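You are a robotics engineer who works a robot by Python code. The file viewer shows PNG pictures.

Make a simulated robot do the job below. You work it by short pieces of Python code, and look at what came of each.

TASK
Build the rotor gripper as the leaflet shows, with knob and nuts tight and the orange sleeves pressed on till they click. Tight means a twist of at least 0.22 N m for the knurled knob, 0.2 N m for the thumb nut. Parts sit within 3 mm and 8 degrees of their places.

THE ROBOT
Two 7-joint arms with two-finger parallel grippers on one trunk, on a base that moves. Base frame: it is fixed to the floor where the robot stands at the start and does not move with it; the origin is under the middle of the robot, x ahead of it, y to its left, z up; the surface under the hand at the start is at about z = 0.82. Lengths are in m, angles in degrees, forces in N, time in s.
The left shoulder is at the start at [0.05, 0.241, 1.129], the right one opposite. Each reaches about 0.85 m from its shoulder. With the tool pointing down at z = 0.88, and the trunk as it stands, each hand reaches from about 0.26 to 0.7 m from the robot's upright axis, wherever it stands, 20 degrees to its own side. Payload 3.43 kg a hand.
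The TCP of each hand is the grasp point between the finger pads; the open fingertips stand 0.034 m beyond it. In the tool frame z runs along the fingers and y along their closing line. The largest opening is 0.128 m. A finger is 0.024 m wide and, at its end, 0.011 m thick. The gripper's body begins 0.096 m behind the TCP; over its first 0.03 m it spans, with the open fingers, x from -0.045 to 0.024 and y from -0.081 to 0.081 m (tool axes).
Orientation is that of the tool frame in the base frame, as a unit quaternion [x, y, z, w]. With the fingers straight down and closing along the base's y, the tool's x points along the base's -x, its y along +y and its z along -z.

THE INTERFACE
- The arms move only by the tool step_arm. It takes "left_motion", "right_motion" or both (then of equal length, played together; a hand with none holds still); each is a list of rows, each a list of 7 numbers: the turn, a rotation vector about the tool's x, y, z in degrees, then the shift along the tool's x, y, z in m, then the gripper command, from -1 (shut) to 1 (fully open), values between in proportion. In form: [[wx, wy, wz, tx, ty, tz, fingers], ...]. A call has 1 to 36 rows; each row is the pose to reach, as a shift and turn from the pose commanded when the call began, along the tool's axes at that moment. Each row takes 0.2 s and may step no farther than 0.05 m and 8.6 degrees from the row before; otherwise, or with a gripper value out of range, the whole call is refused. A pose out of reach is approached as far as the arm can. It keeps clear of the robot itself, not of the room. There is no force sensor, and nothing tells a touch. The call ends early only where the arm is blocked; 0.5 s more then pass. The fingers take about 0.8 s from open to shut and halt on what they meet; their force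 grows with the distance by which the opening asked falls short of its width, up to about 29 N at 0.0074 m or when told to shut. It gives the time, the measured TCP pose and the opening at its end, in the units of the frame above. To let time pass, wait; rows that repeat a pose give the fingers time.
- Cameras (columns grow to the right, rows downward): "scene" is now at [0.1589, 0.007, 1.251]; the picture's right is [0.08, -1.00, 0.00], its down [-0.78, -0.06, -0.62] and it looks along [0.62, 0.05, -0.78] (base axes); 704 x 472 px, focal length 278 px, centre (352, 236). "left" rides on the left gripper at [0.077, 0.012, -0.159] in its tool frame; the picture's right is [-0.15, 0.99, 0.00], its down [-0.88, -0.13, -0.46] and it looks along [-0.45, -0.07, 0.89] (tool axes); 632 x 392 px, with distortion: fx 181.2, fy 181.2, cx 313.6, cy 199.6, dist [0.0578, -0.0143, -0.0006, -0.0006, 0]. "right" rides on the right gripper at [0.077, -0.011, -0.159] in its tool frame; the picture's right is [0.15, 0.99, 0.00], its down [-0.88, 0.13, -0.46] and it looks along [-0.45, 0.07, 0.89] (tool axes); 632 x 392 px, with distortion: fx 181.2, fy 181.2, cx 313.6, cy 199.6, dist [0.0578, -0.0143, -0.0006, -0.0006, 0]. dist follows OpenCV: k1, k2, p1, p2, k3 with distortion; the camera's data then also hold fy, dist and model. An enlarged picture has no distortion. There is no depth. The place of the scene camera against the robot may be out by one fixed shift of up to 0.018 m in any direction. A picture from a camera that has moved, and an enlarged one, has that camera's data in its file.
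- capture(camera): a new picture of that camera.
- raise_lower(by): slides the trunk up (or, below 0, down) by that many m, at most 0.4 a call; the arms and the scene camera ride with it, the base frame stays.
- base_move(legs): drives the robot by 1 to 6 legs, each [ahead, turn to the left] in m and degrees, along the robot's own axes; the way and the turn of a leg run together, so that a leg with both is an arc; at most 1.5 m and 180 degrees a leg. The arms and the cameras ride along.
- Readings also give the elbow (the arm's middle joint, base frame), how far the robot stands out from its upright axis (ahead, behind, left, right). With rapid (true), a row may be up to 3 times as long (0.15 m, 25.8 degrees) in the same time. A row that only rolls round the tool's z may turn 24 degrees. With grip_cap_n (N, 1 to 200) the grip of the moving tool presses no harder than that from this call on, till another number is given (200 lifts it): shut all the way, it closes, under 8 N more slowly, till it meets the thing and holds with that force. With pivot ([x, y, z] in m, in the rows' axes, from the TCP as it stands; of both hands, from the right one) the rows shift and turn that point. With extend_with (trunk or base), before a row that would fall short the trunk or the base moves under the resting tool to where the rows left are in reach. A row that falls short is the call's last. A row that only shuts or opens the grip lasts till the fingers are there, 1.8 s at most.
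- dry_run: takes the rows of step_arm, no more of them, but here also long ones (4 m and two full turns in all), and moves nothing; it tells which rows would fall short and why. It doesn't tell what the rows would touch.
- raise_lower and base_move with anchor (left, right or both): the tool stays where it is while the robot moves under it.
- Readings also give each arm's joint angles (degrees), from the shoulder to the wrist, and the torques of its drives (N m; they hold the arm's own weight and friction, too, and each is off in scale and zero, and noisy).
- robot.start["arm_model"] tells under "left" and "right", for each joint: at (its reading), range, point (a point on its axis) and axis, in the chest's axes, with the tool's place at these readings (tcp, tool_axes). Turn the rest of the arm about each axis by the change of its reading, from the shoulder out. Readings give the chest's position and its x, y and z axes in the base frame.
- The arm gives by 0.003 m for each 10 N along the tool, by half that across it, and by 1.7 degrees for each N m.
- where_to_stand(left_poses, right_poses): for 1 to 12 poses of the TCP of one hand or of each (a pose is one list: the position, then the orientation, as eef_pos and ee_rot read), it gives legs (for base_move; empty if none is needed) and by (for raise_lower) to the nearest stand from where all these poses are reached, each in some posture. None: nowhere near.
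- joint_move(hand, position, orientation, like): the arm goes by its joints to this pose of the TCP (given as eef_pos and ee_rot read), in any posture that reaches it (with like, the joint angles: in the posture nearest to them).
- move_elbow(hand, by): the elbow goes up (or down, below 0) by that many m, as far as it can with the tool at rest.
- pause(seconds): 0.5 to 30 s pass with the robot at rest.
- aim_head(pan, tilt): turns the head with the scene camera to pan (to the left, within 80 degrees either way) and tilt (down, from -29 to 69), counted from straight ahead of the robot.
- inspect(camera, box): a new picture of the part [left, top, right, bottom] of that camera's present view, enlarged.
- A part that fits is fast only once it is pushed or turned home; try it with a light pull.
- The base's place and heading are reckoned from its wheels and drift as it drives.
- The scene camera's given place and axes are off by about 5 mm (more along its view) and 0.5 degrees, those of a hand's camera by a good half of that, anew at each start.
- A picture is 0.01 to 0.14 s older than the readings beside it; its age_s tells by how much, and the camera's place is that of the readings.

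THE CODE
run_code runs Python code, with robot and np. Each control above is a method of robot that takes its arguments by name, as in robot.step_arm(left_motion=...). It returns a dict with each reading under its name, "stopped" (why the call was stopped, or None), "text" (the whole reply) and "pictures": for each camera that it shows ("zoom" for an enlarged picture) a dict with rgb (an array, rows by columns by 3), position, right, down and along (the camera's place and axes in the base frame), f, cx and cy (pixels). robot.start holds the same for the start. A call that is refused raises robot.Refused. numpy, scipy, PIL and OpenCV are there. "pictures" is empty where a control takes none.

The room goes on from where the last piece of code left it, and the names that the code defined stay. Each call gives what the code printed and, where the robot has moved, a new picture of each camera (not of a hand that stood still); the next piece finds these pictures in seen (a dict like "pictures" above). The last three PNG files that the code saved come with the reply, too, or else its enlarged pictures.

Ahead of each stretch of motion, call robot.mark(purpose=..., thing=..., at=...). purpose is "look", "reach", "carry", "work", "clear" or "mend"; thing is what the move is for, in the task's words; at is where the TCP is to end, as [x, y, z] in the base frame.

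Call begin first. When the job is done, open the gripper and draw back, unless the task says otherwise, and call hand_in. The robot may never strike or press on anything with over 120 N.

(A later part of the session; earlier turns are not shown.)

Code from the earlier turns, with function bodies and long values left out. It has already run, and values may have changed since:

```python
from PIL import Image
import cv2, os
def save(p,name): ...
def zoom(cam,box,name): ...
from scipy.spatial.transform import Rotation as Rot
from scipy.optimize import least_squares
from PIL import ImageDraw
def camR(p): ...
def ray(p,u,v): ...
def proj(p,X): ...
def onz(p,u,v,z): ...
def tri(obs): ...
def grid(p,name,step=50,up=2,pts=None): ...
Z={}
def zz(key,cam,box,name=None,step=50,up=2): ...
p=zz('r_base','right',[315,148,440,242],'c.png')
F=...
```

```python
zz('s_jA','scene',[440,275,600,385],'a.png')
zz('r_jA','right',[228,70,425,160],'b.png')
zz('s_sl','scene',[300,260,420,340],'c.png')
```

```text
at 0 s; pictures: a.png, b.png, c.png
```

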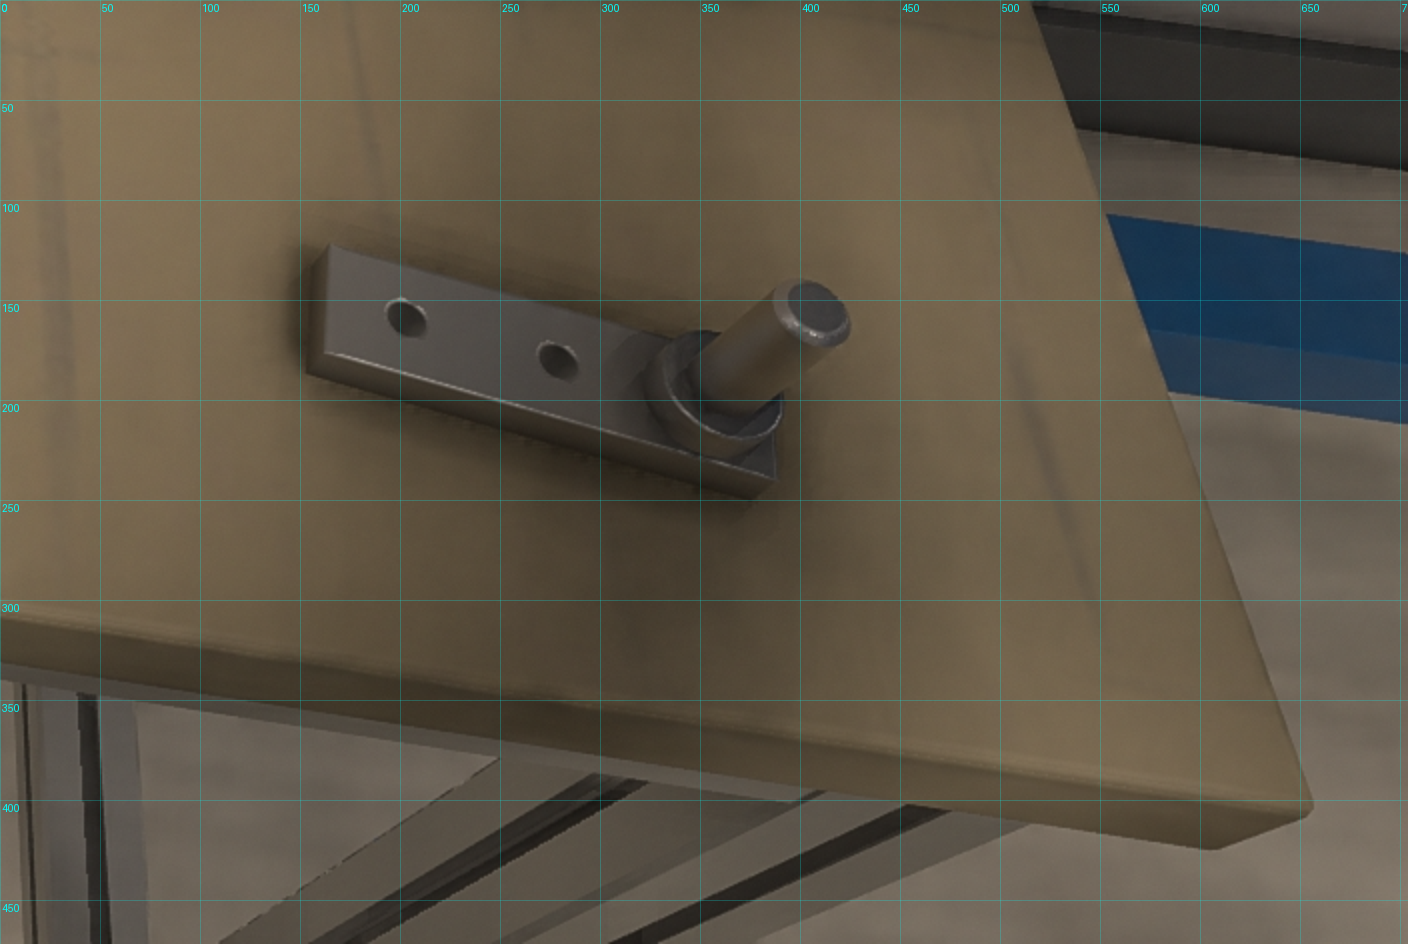

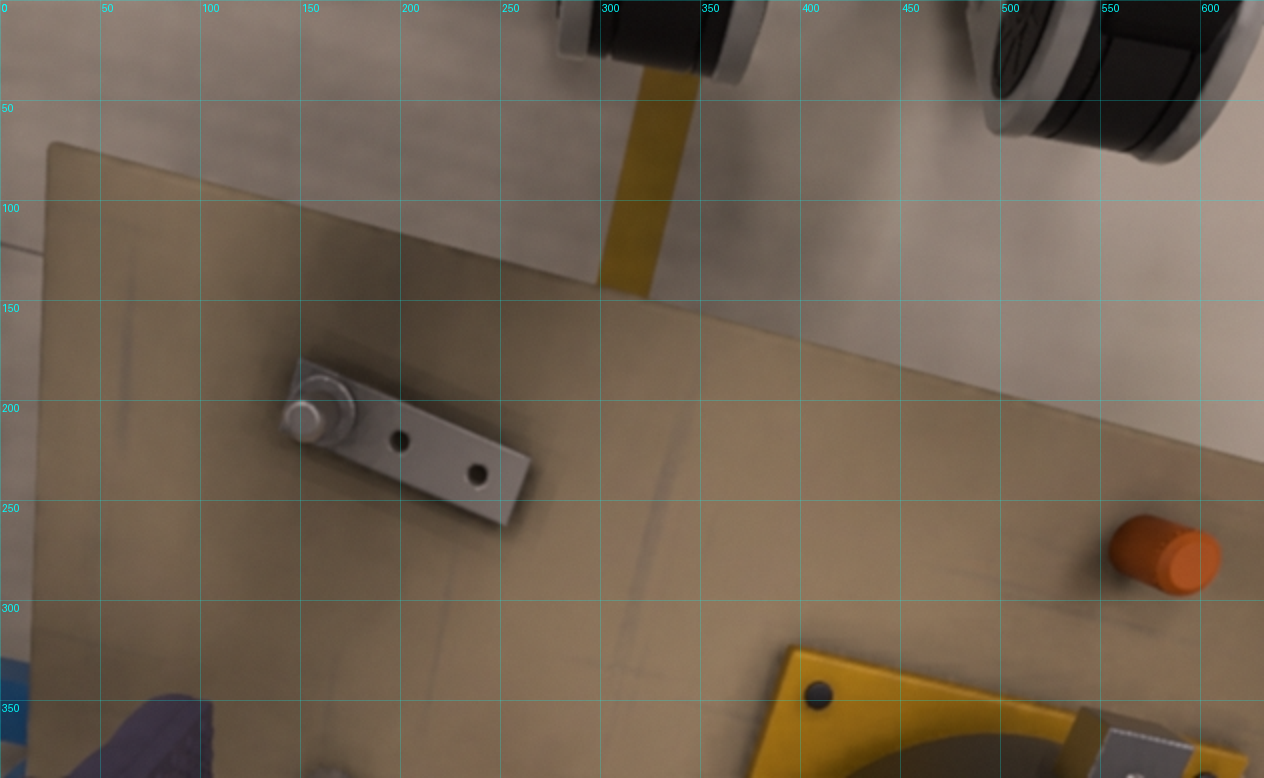

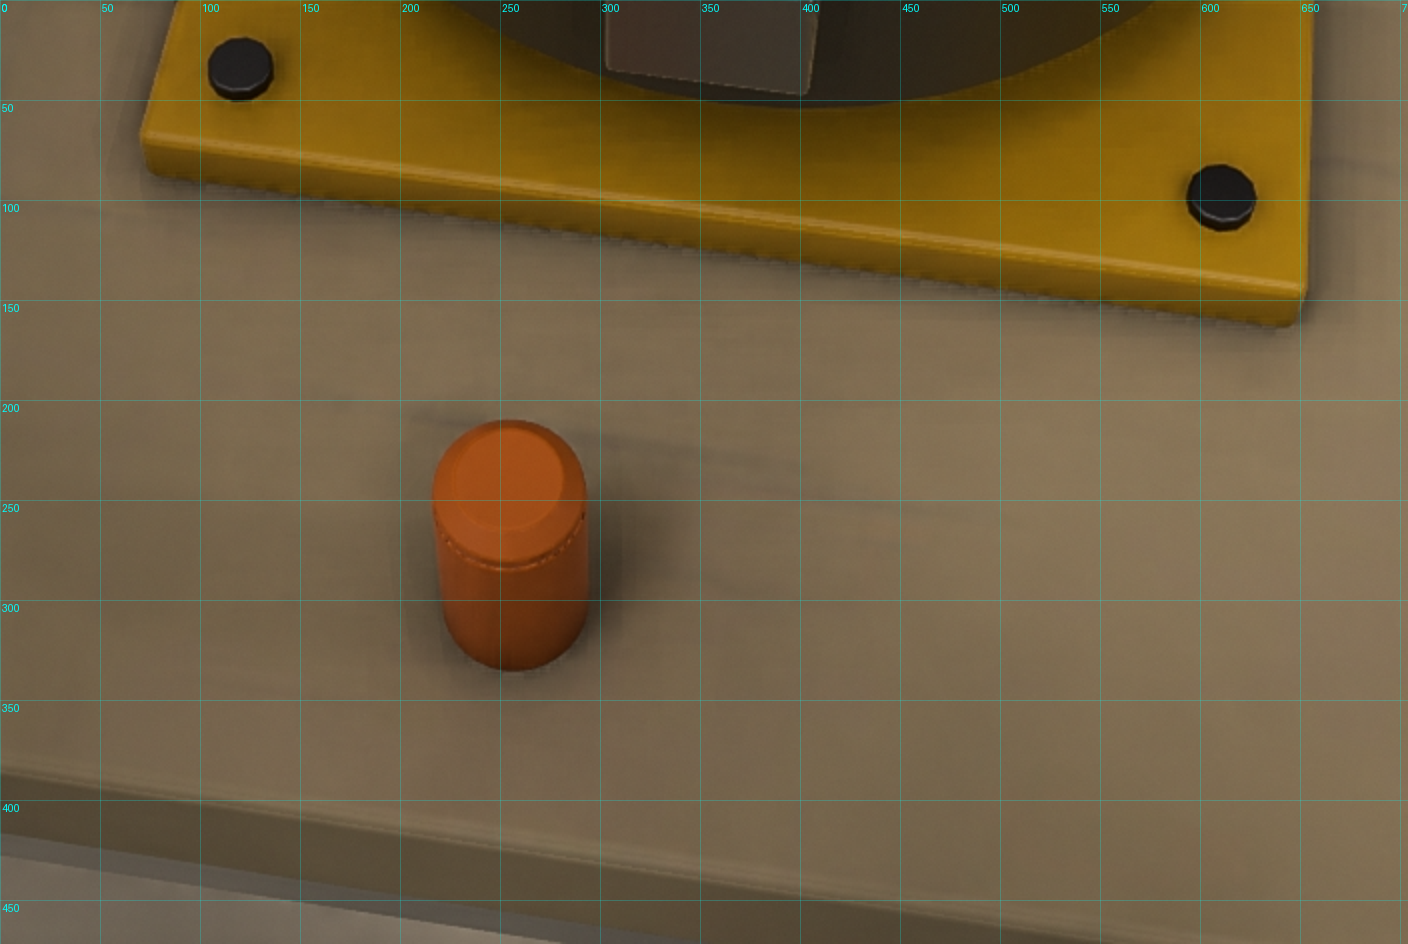

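```python
F.update({
'spacer':dict(s_parts=(805,747),l_parts=(600,459),r_parts=(533,184)),
'slA':dict(s_parts=(473,700),l_parts=(762,447),r_parts=(850,247)),
'nutA':dict(s_parts=(401,567),r_parts=(826,424)),
'jB_post':dict(s_parts=(911,466),l_parts=(565,632),r_parts=(356,467)),
'jB_h2':dict(l_parts=(585,681),r_parts=(287,510)),
'jB_c1':dict(s_parts=(784,585),l_parts=(642,582),r_parts=(457,381)),
'jB_c2':dict(s_parts=(871,625),r_parts=(386,333)),
'jB_c3':dict(s_parts=(883,416),r_parts=(293,564)),
'jB_c4':dict(s_parts=(965,451),r_parts=(228,519)),
'jA_post':dict(s_jA=(816,308),l_parts=(424,147),r_jA=(302,419)),
'jA_h1':dict(s_jA=(558,360),l_parts=(543,147),r_jA=(400,440)),
'jA_h2':dict(s_jA=(406,318),l_parts=(609,153),r_jA=(477,474)),
'jA_c1':dict(s_jA=(326,352),l_parts=(646,127),r_jA=(530,460)),
'jA_c2':dict(s_jA=(331,245),l_parts=(646,185),r_jA=(506,525)),
'jA_c3':dict(s_jA=(776,480),r_jA=(300,360)),
'slF':dict(s_sl=(510,478),l_parts=(1130,42),r_jA=(1194,564)),
'leafBR':dict(s_parts=(347,425),r_parts=(813,592)),
'rot_c':dict(s_rot=(710,470),l_rot=(603,470),r_rot=(606,385)),
'rot_a1':dict(s_rot=(154,800),l_rot=(898,150),r_rot=(1053,139)),
'rot_a2':dict(s_rot=(128,721),l_rot=(939,207),r_rot=(1057,207)),
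'rot_b1':dict(s_rot=(1156,774),l_rot=(246,315),r_rot=(301,106)),
'rot_b2':dict(s_rot=(1225,693),l_rot=(222,387),r_rot=(234,175)),
'rot_c1':dict(s_rot=(794,118),r_rot=(435,709)),
'rot_c2':dict(s_rot=(891,116),r_rot=(359,705)),
})
same=[['F_oL','F_oR','F_iL','F_iR','R_in','R_if','R_on','L_in','L_if','L_on'],['F_stud','R_stud','L_stud'],['F_pin','R_pin','L_pin'],['scrL','scrR'],
['slA','slF'],['jB_post','jA_post'],['jB_h2','jB_c1','jB_c2','jB_c3','jB_c4','jA_h1','jA_h2','jA_c1','jA_c2','jA_c3'],['rot_a1','rot_a2','rot_b1','rot_b2','rot_c1','rot_c2']]
CAL={'s':np.zeros(6),'l':np.zeros(6),'r':np.zeros(6)}
def cal(p,c,extra=None):
    c=CAL[c] if isinstance(c,str) else c
    R=camR(p); q=dict(p); R2=R@Rot.from_rotvec(c[3:]).as_matrix()
    q['position']=np.array(p['position'])+R@c[:3]
    if extra is not None:
        q['position']=q['position']+extra[:3]; R2=Rot.from_rotvec(extra[3:]).as_matrix()@R2
    q['right'],q['down'],q['along']=R2.T
    return q
def C(key): return cal(Z[key],key[0])
def bundle():
    names=list(F); X0=np.array([tri([(C(c),u/2,v/2) for c,(u,v) in F[k].items()])[0] for k in names])
    idx={k:i for i,k in enumerate(names)}
    pics=sorted({c for k in F for c in F[k]})
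    ob={c:([idx[k] for k in names if c in F[k]],np.array([F[k][c] for k in names if c in F[k]])/2) for c in pics}
    sig={'s':np.r_[[0.008]*3,[np.radians(.5)]*3],'l':np.r_[[0.002]*3,[np.radians(.25)]*3],'r':np.r_[[0.002]*3,[np.radians(.25)]*3]}
    def res(x):
        cs={'s':x[:6],'l':x[6:12],'r':x[12:18]}; X=x[18:].reshape(-1,3); out=[cs[c]/sig[c] for c in cs]
        for c in pics:
            i,uv=ob[c]; out.append((np.atleast_2d(proj(cal(Z[c],cs[c[0]]),X[i]))-uv).ravel()/0.7)
        for g in same:
            z=X[[idx[k] for k in g],2]; out.append((z-z.mean())/0.0002)
        return np.concatenate(out)
    s=least_squares(res,np.r_[CAL['s'],CAL['l'],CAL['r'],X0.ravel()],x_scale=0.001,loss='soft_l1')
    print('rms',np.sqrt(np.mean(s.fun**2)))
    CAL['s'],CAL['l'],CAL['r']=s.x[:6],s.x[6:12],s.x[12:18]
    for c in CAL: print(c,CAL[c][:3]*1000,np.degrees(CAL[c][3:]))
    return dict(zip(names,s.x[18:].reshape(-1,3)))
P=bundle()
for k in P: print(k,P[k],[np.round(proj(C(c),P[k])*2-np.array(uv),0).tolist() for c,uv in F[k].items()])
```

```text
rms 0.6666552559011856
s [-2.5272 -4.7416 16.9358] [-0.0414  0.1509  0.544 ]
l [ 1.3623 -1.9104  1.4414] [-0.0548  0.1311 -0.0758]
r [-1.9503  0.768  -3.4225] [-0.1824  0.1891  0.1441]
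scrL [0.4272 0.0845 0.8361] [[0.0, 0.0], [0.0, -0.0], [0.0, 1.0]]
scrR [ 0.4152 -0.0582  0.8361] [[1.0, 0.0], [1.0, -0.0], [0.0, 0.0]]
F_oL [0.3951 0.0276 0.9134] [[-0.0, -1.0], [-0.0, -1.0], [-1.0, -1.0]]
F_oR [0.393  0.003  0.9135] [[-0.0, -0.0], [1.0, 0.0], [-2.0, -2.0]]
F_iL [0.469  0.0217 0.9134] [[-0.0, -0.0], [-1.0, -0.0]]
F_iR [ 0.467  -0.0034  0.9134] [[0.0, -0.0], [0.0, -0.0]]
F_stud [0.4074 0.014  0.934 ] [[2.0, 1.0], [0.0, -0.0], [2.0, 2.0]]
F_pin [0.4329 0.0121 0.9212] [[0.0, 0.0], [1.0, 0.0], [-0.0, -0.0]]
R_in [ 0.4915 -0.0201  0.9134] [[-0.0, -0.0], [1.0, -0.0], [-1.0, -0.0]]
R_if [ 0.5138 -0.0095  0.9134] [[-0.0, -1.0], [-1.0, 1.0], [0.0, -1.0]]
R_on [ 0.523  -0.0872  0.9135] [[-0.0, 1.0], [0.0, 1.0], [-1.0, -0.0]]
R_stud [ 0.5284 -0.0703  0.9341] [[0.0, 1.0], [-0.0, 0.0], [0.0, 1.0]]
R_pin [ 0.5178 -0.0469  0.9211] [[1.0, 1.0], [-0.0, -0.0], [1.0, 1.0]]
L_in [0.4963 0.034  0.9133] [[-1.0, -2.0], [-2.0, -1.0]]
L_if [0.5162 0.02   0.9134] [[-1.0, 0.0], [-1.0, 0.0]]
L_on [0.5382 0.0951 0.9134] [[-0.0, -1.0], [-0.0, -1.0]]
L_stud [0.5412 0.0773 0.934 ] [[1.0, 0.0], [1.0, -0.0]]
L_pin [0.5266 0.056  0.9212] [[-0.0, -0.0], [-0.0, 0.0]]
C [0.4919 0.007  0.9597] [[0.0, -0.0], [0.0, -0.0]]
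spacer [ 0.4799 -0.2214  0.852 ] [[0.0, -0.0], [1.0, 1.0], [0.0, -1.0]]
slA [ 0.4822 -0.1472  0.8596] [[1.0, -0.0], [-2.0, -1.0], [3.0, 1.0]]
nutA [ 0.5428 -0.146   0.8355] [[-0.0, -0.0], [-0.0, -0.0]]
jB_post [ 0.5493 -0.2555  0.8717] [[1.0, 0.0], [1.0, -0.0], [1.0, 0.0]]
jB_h2 [ 0.5912 -0.2835  0.8321] [[0.0, -0.0], [-0.0, 0.0]]
jB_c1 [ 0.5457 -0.2404  0.8321] [[-1.0, 1.0], [-7.0, 3.0], [-0.0, 0.0]]
jB_c2 [ 0.5344 -0.2586  0.8321] [[-0.0, -0.0], [-0.0, -0.0]]
jB_c3 [ 0.6083 -0.2819  0.832 ] [[1.0, -0.0], [1.0, -0.0]]
jB_c4 [ 0.5962 -0.2991  0.8321] [[-1.0, 0.0], [-1.0, -0.0]]
jA_post [ 0.3503 -0.229   0.8718] [[0.0, 0.0], [1.0, 0.0], [0.0, -0.0]]
jA_h1 [ 0.3562 -0.2058  0.8321] [[0.0, 0.0], [1.0, -1.0], [-1.0, 2.0]]
jA_h2 [ 0.3624 -0.1808  0.8321] [[0.0, 0.0], [-0.0, -0.0], [0.0, 1.0]]
jA_c1 [ 0.3551 -0.165   0.832 ] [[-1.0, -1.0], [-6.0, 1.0], [0.0, -2.0]]
jA_c2 [ 0.376  -0.1702  0.8321] [[-0.0, -0.0], [0.0, -1.0], [-1.0, -0.0]]
jA_c3 [ 0.3372 -0.2375  0.832 ] [[-0.0, -1.0], [0.0, -2.0]]
slF [0.3535 0.0376 0.8597] [[-1.0, 1.0], [-2.0, 1.0], [-2.0, 1.0]]
leafBR [ 0.6012 -0.1422  0.8267] [[-0.0, -1.0], [-0.0, -1.0]]
rot_c [0.4948 0.2466 0.8379] [[0.0, -0.0], [0.0, -0.0], [-0.0, -0.0]]
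rot_a1 [0.4333 0.3173 0.8268] [[0.0, -0.0], [0.0, 0.0], [0.0, -1.0]]
rot_a2 [0.4474 0.3277 0.8268] [[0.0, 0.0], [0.0, 0.0], [0.0, 0.0]]
rot_b1 [0.4483 0.1647 0.8267] [[1.0, 0.0], [-0.0, 0.0], [1.0, 1.0]]
rot_b2 [0.4643 0.1578 0.8268] [[-1.0, -0.0], [-0.0, 0.0], [-1.0, -1.0]]
rot_c1 [0.5866 0.2647 0.8268] [[-0.0, 0.0], [-0.0, -0.0]]
rot_c2 [0.5882 0.2471 0.8268] [[0.0, 1.0], [0.0, 1.0]]
at 0 s; pictures: none, as the robot has not moved
```

```python
zz('s_leaf','scene',[225,10,495,210],'a.png')
zz('l_leaf','left',[230,180,410,262],'b.png')
zz('s_post','scene',[345,178,395,222],'c.png')
```

```text
at 0 s; pictures: a.png, b.png, c.png
```

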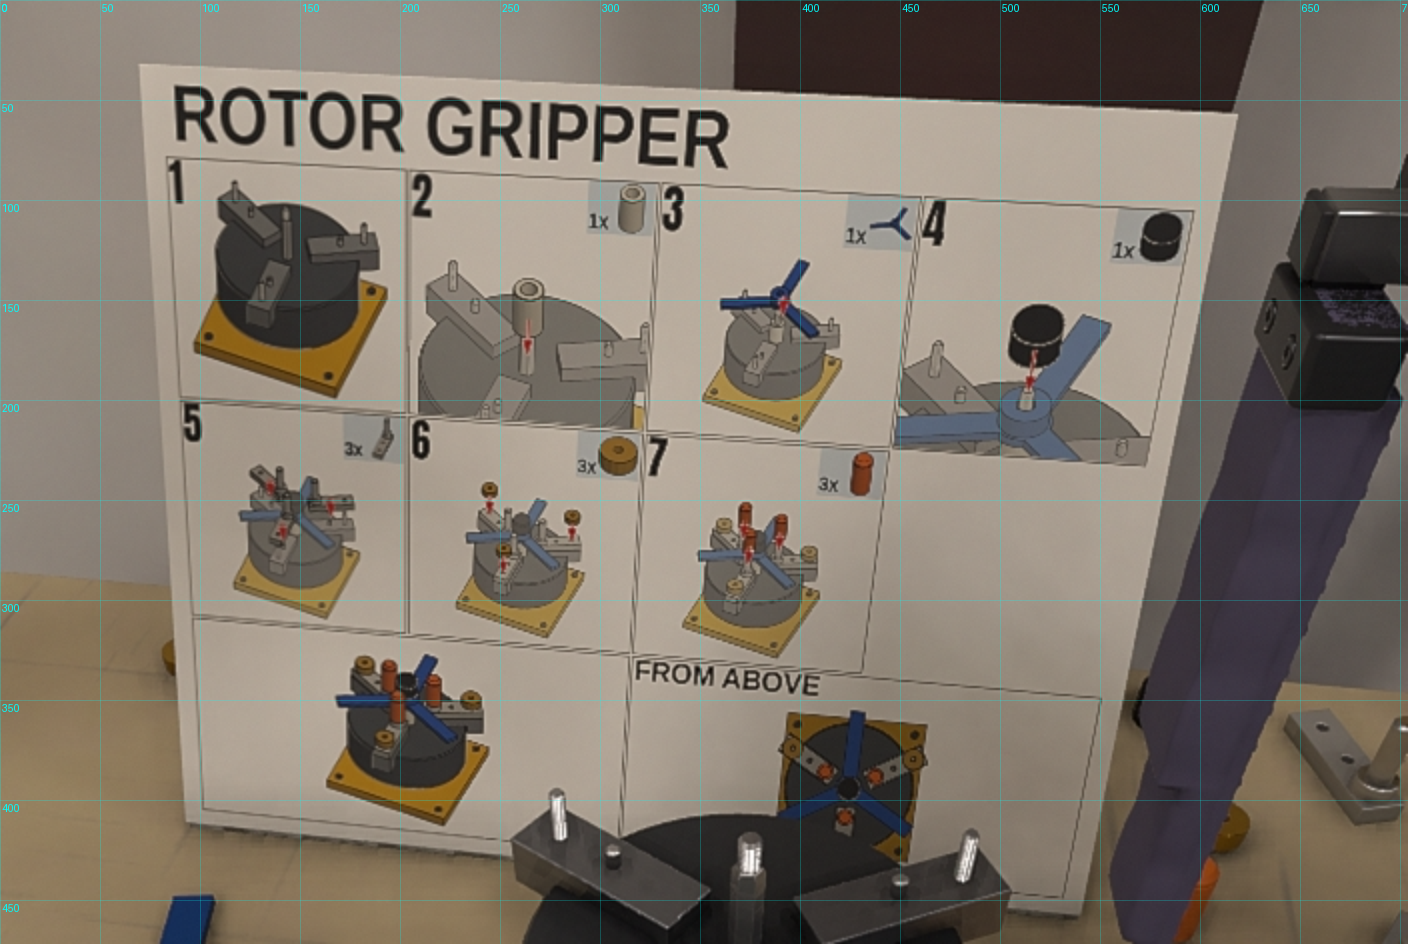

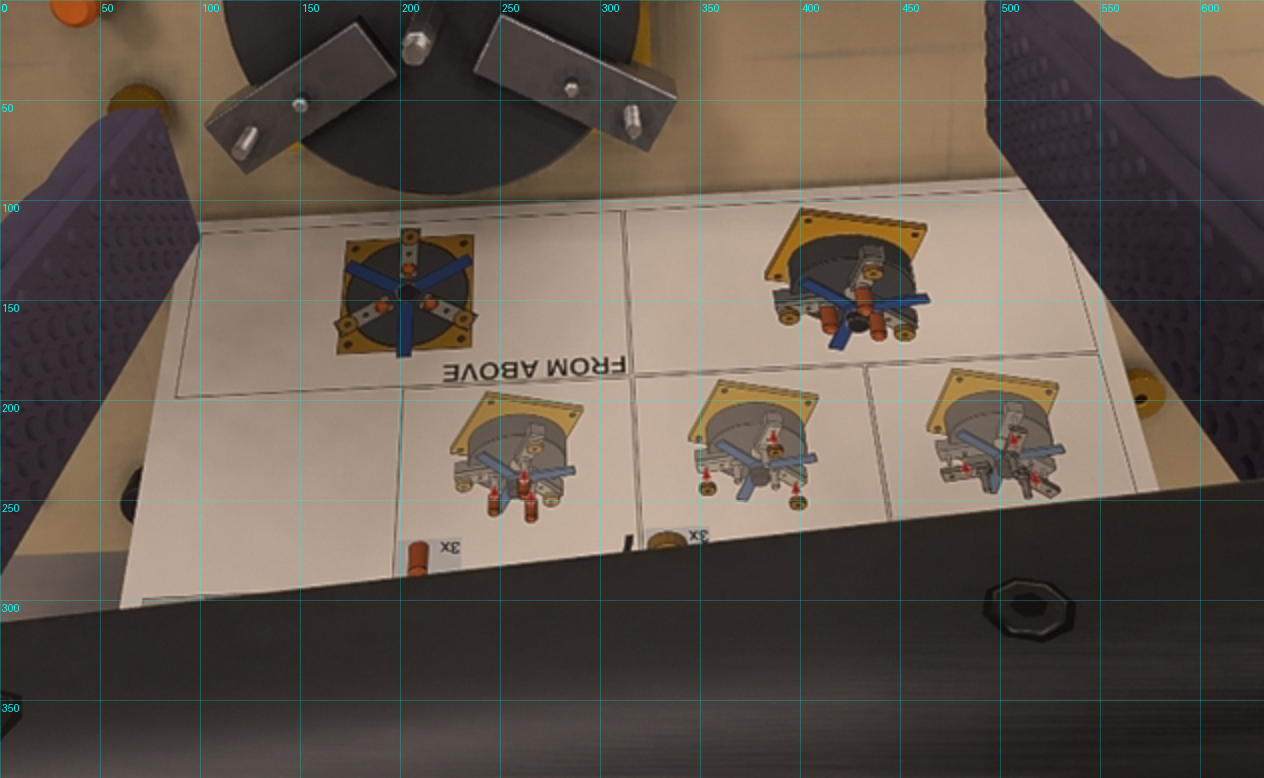

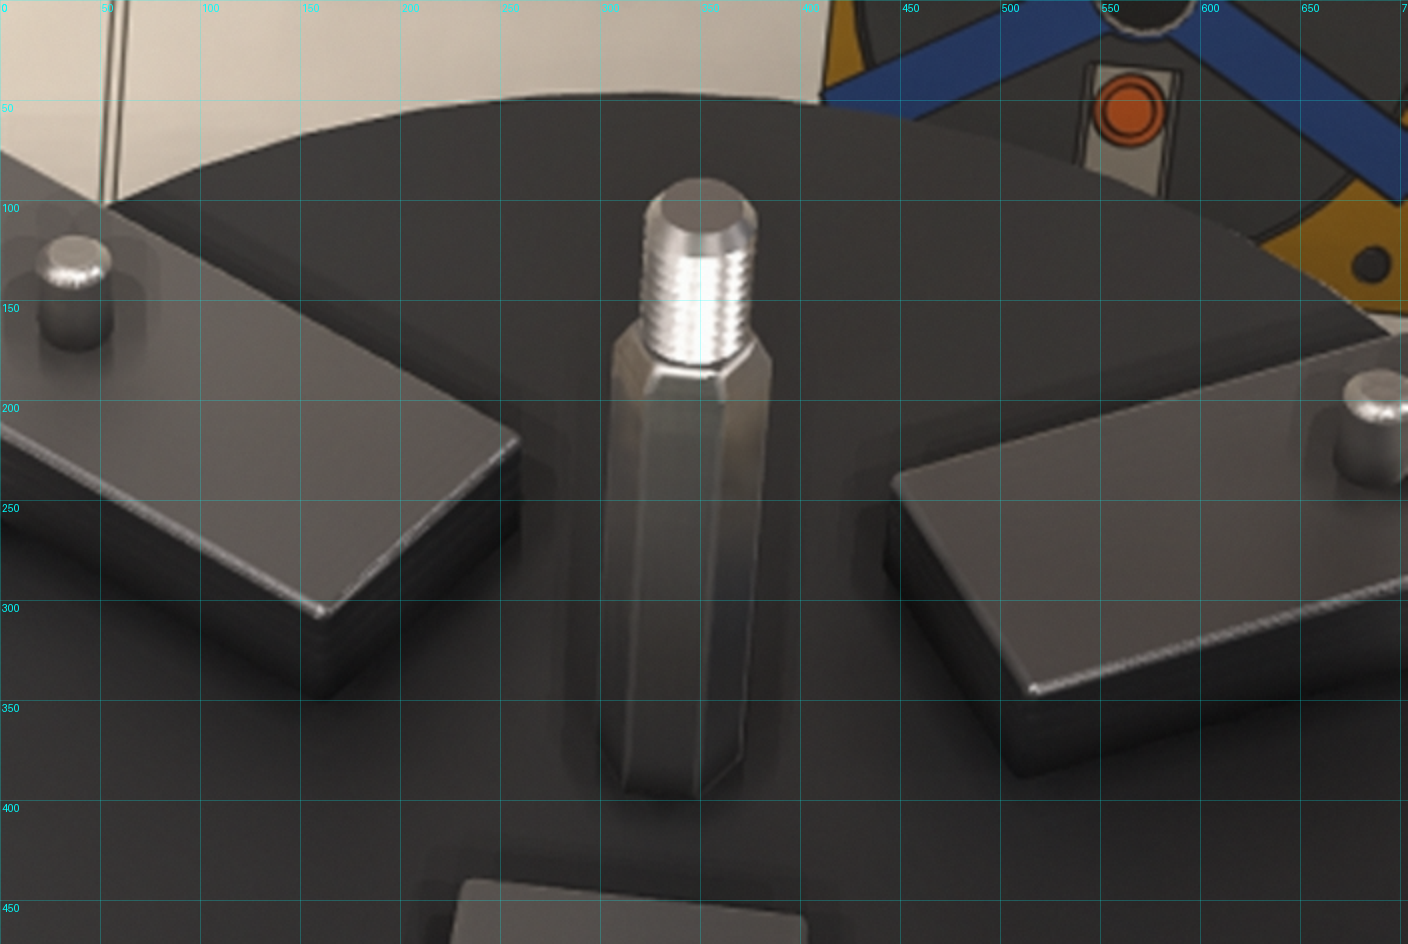

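```python
def T(**o): 
    return tri([(C(c),u/2,v/2) for c,(u,v) in o.items()])
def OZ(c,u,v,z): return onz(C(c),u/2,v/2,z)
pts=[T(s_leaf=(1101,698),l_leaf=(176,398)),T(s_leaf=(193,617),l_leaf=(1098,353)),T(s_leaf=(632,654),l_leaf=(632,376)),T(s_leaf=(848,789),l_leaf=(407,293)),T(s_leaf=(1063,897),l_leaf=(202,234)),T(s_leaf=(1146,465),l_leaf=(143,599)),T(s_leaf=(863,672),l_leaf=(402,388))]
for p in pts: print(p)
A=np.array([p[0] for p in pts]); m=A.mean(0); n=np.linalg.svd(A-m)[2][2]; print('n',n,'lean',np.degrees(np.arcsin(abs(n[2]))))
def onpl(c,u,v):
    o,d=ray(C(c),u/2,v/2); return o+d*((m-o)@n)/(d@n)
LEAF=np.array([onpl('s_leaf',*uv) for uv in [(139,64),(1238,114),(1081,913),(186,822)]]); print(LEAF)
LEAFn=n*np.sign(n[2]); LEAFm=m
print('nutC',OZ('l_leaf',1141,399,0.8355), 'knob edge',OZ('l_leaf',121,500,0.835),OZ('s_leaf',1133,705,0.835))
print('nutB',OZ('s_parts',590,262,0.8355),'slB',OZ('r_parts',650,642,0.8597))
print('jC post',OZ('s_parts',891,104,0.8718),OZ('s_parts',793,163,0.8321),OZ('s_parts',751,111,0.8321))
print('table corners',OZ('s_jA',1313,805,0.822),OZ('s_parts',947,58,0.822))
def size(c,px,X): 
    p=C(c); return px/2/p['f']*((np.array(X)-p['position'])@p['along'])
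print('thread',size('s_post',112,P['C']),'hex AC',size('s_post',160,P['C']-[0,0,.017]),'pin',size('s_post',75,P['L_pin']),'stud',size('s_base',32,P['F_stud']))
print('spacer OD',size('r_parts',96,P['spacer']),'ID',size('r_parts',54,P['spacer']),'sleeve',size('r_parts',85,P['slA']),'nut',size('r_parts',98,P['nutA']),'hole',size('r_parts',26,P['nutA']))
print('hub',size('l_rot',125,P['rot_c']),'hex',size('l_rot',50,P['rot_c']))
print([OZ('s_rot',*uv,P['rot_c'][2])-P['rot_c'] for uv in [(700,444),(737,443),(749,468),(722,496),(683,496),(672,471)]])
# heights along the post
def zat(c,u,v,xy):
    o,d=ray(C(c),u/2,v/2); t=((np.array(xy[:2])-o[:2])@d[:2])/(d[:2]@d[:2]); return o+d*t
print('hex top',zat('s_post',697,372,P['C']-[.0045,0,0]),'hex foot',zat('s_post',662,795,P['C']-[.005,0,0]), 'block foot',zat('s_post',1022,778,P['R_in']))
print('table',zat('s_jA',306,373,P['jA_c1']),zat('s_rot',168,819,P['rot_a1']),zat('s_parts',768,610,P['jB_c1']))
```

```text
(array([ 0.6486, -0.1378,  0.9073]), [0.11, 0.11])
(array([0.6835, 0.2617, 0.907 ]), [0.2, 0.2])
(array([0.6651, 0.0614, 0.9087]), [0.16, 0.16])
(array([ 0.6334, -0.0363,  0.866 ]), [0.32, 0.32])
(array([ 0.6056, -0.134 ,  0.8333]), [0.06, 0.06])
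(array([ 0.6922, -0.1416,  0.985 ]), [0.17, 0.17])
(array([ 0.6556, -0.038 ,  0.9106]), [0.08, 0.08])
n [ 0.8652 -0.0764 -0.4956] lean 29.712408303164043
[[ 0.785   0.2614  1.0857]
 [ 0.7482 -0.1548  1.0857]
 [ 0.6016 -0.1426  0.8279]
 [ 0.6374  0.2746  0.826 ]]
nutC [0.7637 0.3111 0.8355] knob edge [ 0.7517 -0.2194  0.835 ] [ 0.7467 -0.1852  0.835 ]
nutB [ 0.6612 -0.2147  0.8355] slB [ 0.5994 -0.1835  0.8597]
jC post [ 0.6888 -0.289   0.8718] [ 0.7138 -0.2846  0.8321] [ 0.7381 -0.2783  0.8321]
table corners [ 0.2927 -0.313   0.822 ] [ 0.7836 -0.3536  0.822 ]
thread 0.007862430098769682 hex AC 0.011588948458522179 pin 0.005945079848995771 stud 0.005653995037974001
spacer OD 0.021952578432965664 ID 0.012348325368543186 sleeve 0.019412615967474574 nut 0.025087096297569368 hole 0.006655760242212281
hub 0.030347223715173417 hex 0.012138889486069367
[array([0.0053, 0.0034, 0.    ]), array([ 0.0059, -0.0025,  0.    ]), array([ 0.0008, -0.0062,  0.    ]), array([-0.0052, -0.0037,  0.    ]), array([-0.0057,  0.0026, -0.    ]), array([-0.0006,  0.0061,  0.    ])]
hex top [0.4874 0.0067 0.948 ] hex foot [0.4869 0.0074 0.9044] block foot [ 0.4915 -0.0203  0.9034]
table [ 0.3552 -0.1649  0.822 ] [0.4332 0.3174 0.8216] [ 0.5458 -0.2404  0.8229]
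at 0 s; pictures: none, as the robot has not moved
```

```python
def Rdown(yaw,tilt=0):
    # yaw: direction of the tool's -x (away from the hand camera) in the base frame; tilt>0: the fingers point towards that direction
    R0=Rot.from_quat([0,1,0,0])
    return Rot.from_euler('z',yaw,degrees=True)*Rot.from_euler('y',-tilt,degrees=True)*R0
print(Rdown(0,20).as_matrix())
def pose(p,R): return list(map(float,p))+list(map(float,R.as_quat()))
for nm,kw in dict(knob=dict(right_poses=[pose([.748,-.203,.86],Rdown(85,0))]),
   knob15=dict(right_poses=[pose([.748,-.21,.86],Rdown(85,15))]),
   nutC=dict(left_poses=[pose([.764,.311,.86],Rdown(-95,0))]),
   jC=dict(right_poses=[pose([.714,-.285,.86],Rdown(12,0))]),
   nB=dict(right_poses=[pose([.661,-.215,.86],Rdown(12,0))]),
   both=dict(right_poses=[pose([.748,-.203,.86],Rdown(85,0)),pose([.407,.014,.97],Rdown(90,0)),pose([.354,.038,.87],Rdown(90,0))],left_poses=[pose([.764,.311,.86],Rdown(-95,0))])).items():
    r=robot.where_to_stand(**kw); print(nm,r['text'])
zz('l_grip','left',[0,110,240,270],'a.png')
zz('s_grip','scene',[430,0,704,230],'b.png')
```

```text
[[-0.9397  0.      0.342 ]
 [ 0.      1.      0.    ]
 [-0.342   0.     -0.9397]]
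knob legs: [[0.0, 26.6], [0.1677, 0.0], [0.0, -11.6]]
by: 0.0
knob15 legs: [[0.0, 26.6], [0.1677, 0.0], [0.0, -11.6]]
by: 0.0
nutC legs: [[0.0, 26.6], [0.1677, 0.0], [0.0, -41.6]]
by: 0.0
jC legs: [[0.0, 26.6], [0.1677, 0.0], [0.0, -11.6]]
by: 0.0
nB legs: [[0.15, 0.0]]
by: 0.0
both legs: None
by: None
at 0 s; pictures: scene, a.png, b.png
```

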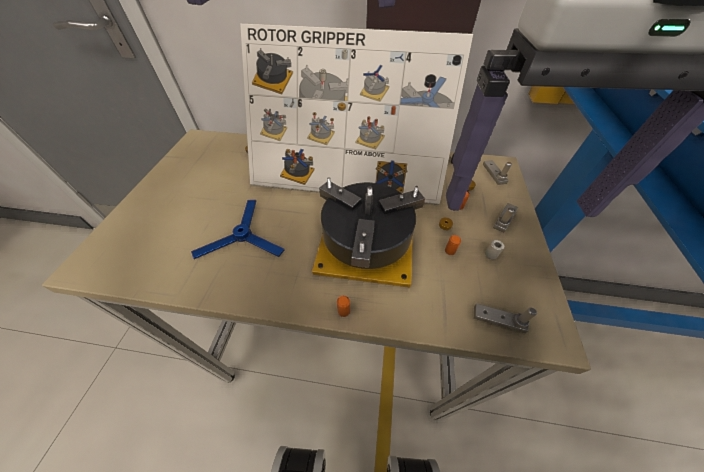

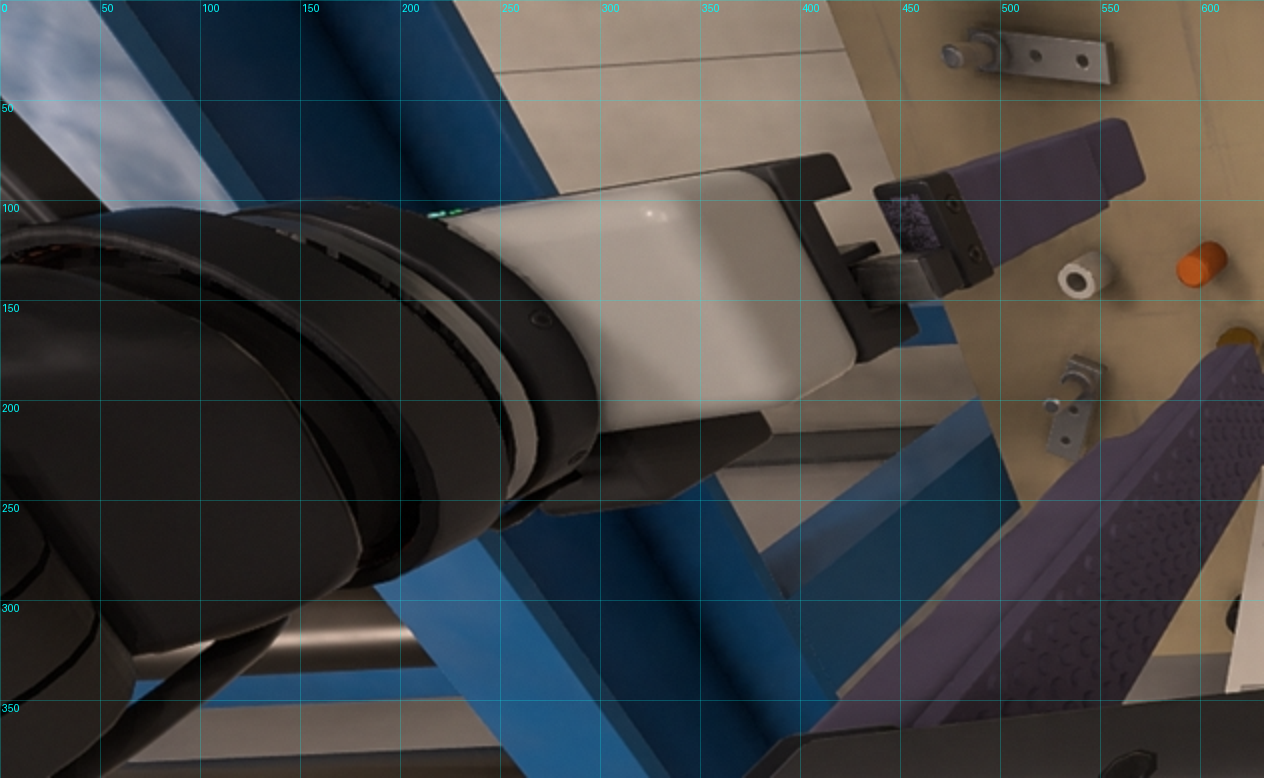

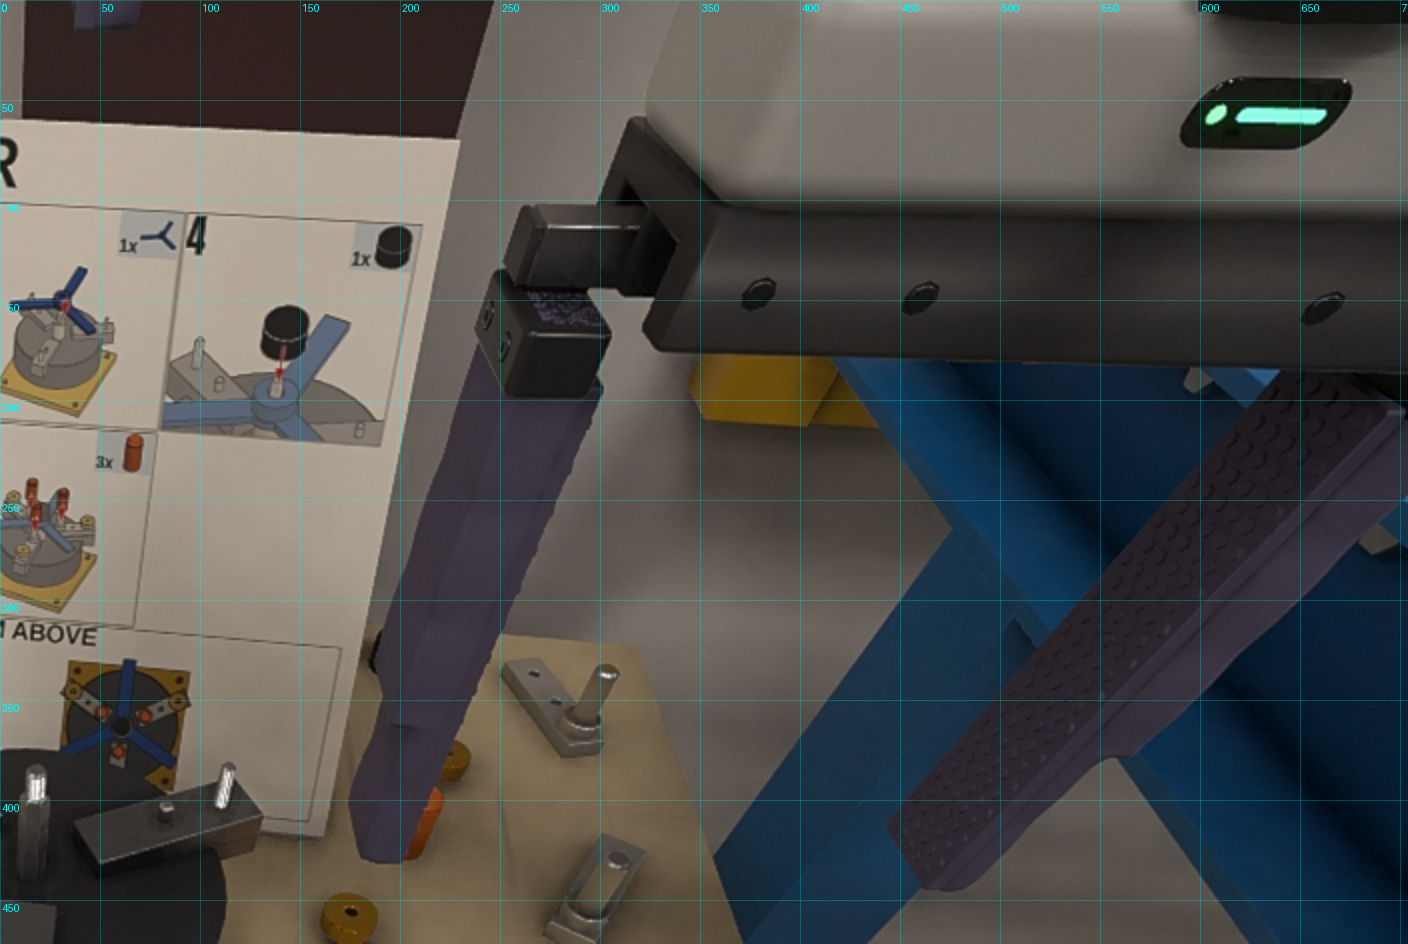

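```python
S0=robot.start['pictures']
def lineplane(p,a,b):
    o,d1=ray(p,*a); _,d2=ray(p,*b); n=np.cross(d1,d2); n/=np.linalg.norm(n); return n,n@o
def line3(A,B,x=0.5):
    M=np.array([A[0],B[0],[1,0,0]]); return np.linalg.solve(M,[A[1],B[1],x])
grid(S0['right'],'a.png'); grid(S0['left'],'b.png'); grid(S0['scene'],'c.png')

AM=robot.start['arm_model']
def fk(hand,q,chest=(0,0,1.1295),full=False):
    m=AM[hand]; R=np.eye(3); t=np.zeros(3); pts=[]
    for i in range(7):
        p=R@np.array(m['point'][i])+t; a=R@np.array(m['axis'][i]); a/=np.linalg.norm(a); pts.append(p+chest)
        Ri=Rot.from_rotvec(a*np.radians(q[i]-m['at'][i])).as_matrix()
        R=Ri@R; t=Ri@(t-p)+p
    tcp=R@np.array(m['tcp'])+t+chest; Rt=Rot.from_matrix(R@np.array(m['tool_axes']).T)
    return (tcp,Rt,np.array(pts)) if full else (tcp,Rt)
for h in ['left','right']:
    t,R=fk(h,robot.start[h+'_joint angles']); print(h,t,R.as_quat())
cmd={'left':dict(p=np.array([0.4348,0.072,1.2227]),R=Rdown(0),w=0.128),'right':dict(p=np.array([0.3947,-0.1531,1.0643]),R=Rdown(0),w=0.128)}
def gcmd(w): return float(np.clip(2*w/0.128-1,-1,1))
def plan(hand,wps,v=0.045,wv=7.8,n=None,blend=0.03,start=None):
    """wps: list of (p,R,w); returns a list of (p,R,w) along a rounded path with soft start and stop"""
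    c=start or cmd[hand]; K=[(c['p'],c['R'],c['w'])]
    for p,R,w in wps:
        K.append((K[-1][0] if p is None else np.array(p,float),K[-1][1] if R is None else R,K[-1][2] if w is None else w))
    L=[max(np.linalg.norm(b[0]-a[0])/v,np.degrees((a[1].inv()*b[1]).magnitude())/wv,1e-3) for a,b in zip(K,K[1:])]
    S=np.r_[0,np.cumsum(L)]
    def at(s):
        s=min(max(s,0),S[-1]); i=min(np.searchsorted(S,s,side='right')-1,len(L)-1); f=(s-S[i])/L[i]; a,b=K[i],K[i+1]
        return a[0]+(b[0]-a[0])*f, a[1]*Rot.from_rotvec((a[1].inv()*b[1]).as_rotvec()*f), a[2]+(b[2]-a[2])*f
    N=max(int(np.ceil(S[-1]+1.5)),2) if n is None else n
    vel=np.minimum(1,np.minimum(np.arange(1,N+1)/2.5,np.arange(N,0,-1)/3.0)); 
    while n is None and S[-1]/vel.sum()*vel.max()>1.0:
        N+=1; vel=np.minimum(1,np.minimum(np.arange(1,N+1)/2.5,np.arange(N,0,-1)/3.0))
    ss=np.cumsum(vel)/vel.sum()*S[-1]; out=[]
    for s in ss:
        p,R,w=at(s); h=min(blend/v,s,S[-1]-s)
        if h>1e-6 and len(L)>1: p=np.mean([at(s+k*h)[0] for k in np.linspace(-1,1,9)],0)
        out.append((p,R,w))
    return out
def torows(hand,path,start=None):
    c=start or cmd[hand]; rows=[]; prev=np.zeros(3)
    for p,R,w in path:
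        rv=np.degrees((c['R'].inv()*R).as_rotvec()); a=np.linalg.norm(rv)
        if a>1e-6:
            cand=[rv*(1+k*360/a) for k in (-1,0,1)]; rv=min(cand,key=lambda x:np.linalg.norm(x-prev))
        prev=rv
        rows.append([*map(float,rv),*map(float,c['R'].inv().apply(p-c['p'])),gcmd(w)])
    return rows
LAST={}
def show(r,hands):
    print('t',r.get('t'),'stopped',r['stopped'])
    for h in hands:
        print(h,'cmd',cmd[h]['p'],'read',np.array(r[h+'_eef_pos']),'dR',np.degrees((cmd[h]['R'].inv()*Rot.from_quat(r[h+'_ee_rot'])).as_rotvec()).round(2),'open',r[h+'_opening'],'\n   q',r[h+'_joint angles'],'tq',r[h+'_joint torques'],'elbow',r[h+'_elbow'],'chest',r['chest position'])
def run(quiet=False,**kw):
    paths={h:kw.pop(h) for h in ('left','right') if h in kw}
    N=max(len(p) for p in paths.values())
    paths={h:list(p)+[p[-1]]*(N-len(p)) for h,p in paths.items()}
    for i in range(0,N,36):
        r=robot.step_arm(**{h+'_motion':torows(h,p[i:i+36]) for h,p in paths.items()},**kw)
        for h,p in paths.items():
            e=p[i:i+36][-1]; cmd[h]=dict(p=np.array(e[0]),R=e[1],w=e[2])
        LAST['r']=r
        if r['stopped']: print('STOPPED',r['text']); break
    if not quiet: show(r,paths)
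    return r
def dry(**paths):
    N=max(len(p) for p in paths.values())
    paths={h:list(p)+[p[-1]]*(N-len(p)) for h,p in paths.items()}
    r=robot.dry_run(**{h+'_motion':torows(h,p) for h,p in paths.items()}); print(r['text']); return r
pr=plan('right',[([0.4799,-0.2214,0.925],Rdown(0),0.05)]); pl=plan('left',[([0.47,0.22,1.10],Rdown(8),0.09),([0.4948,0.2466,0.91],Rdown(10),0.055)])
print(len(pr),len(pl)); r=dry(left=pl,right=pr); print(r.keys())
```

```text
left [0.4348 0.0719 1.2229] [-0.001   1.     -0.0001  0.0005]
right [ 0.3947 -0.1532  1.0639] [ 0.      1.      0.0001 -0.0007]
6 11
every row is in reach
dict_keys(['stopped', 'text', 'every row is in reach', 'pictures'])
at 0 s; pictures: scene, a.png, b.png, c.png
```

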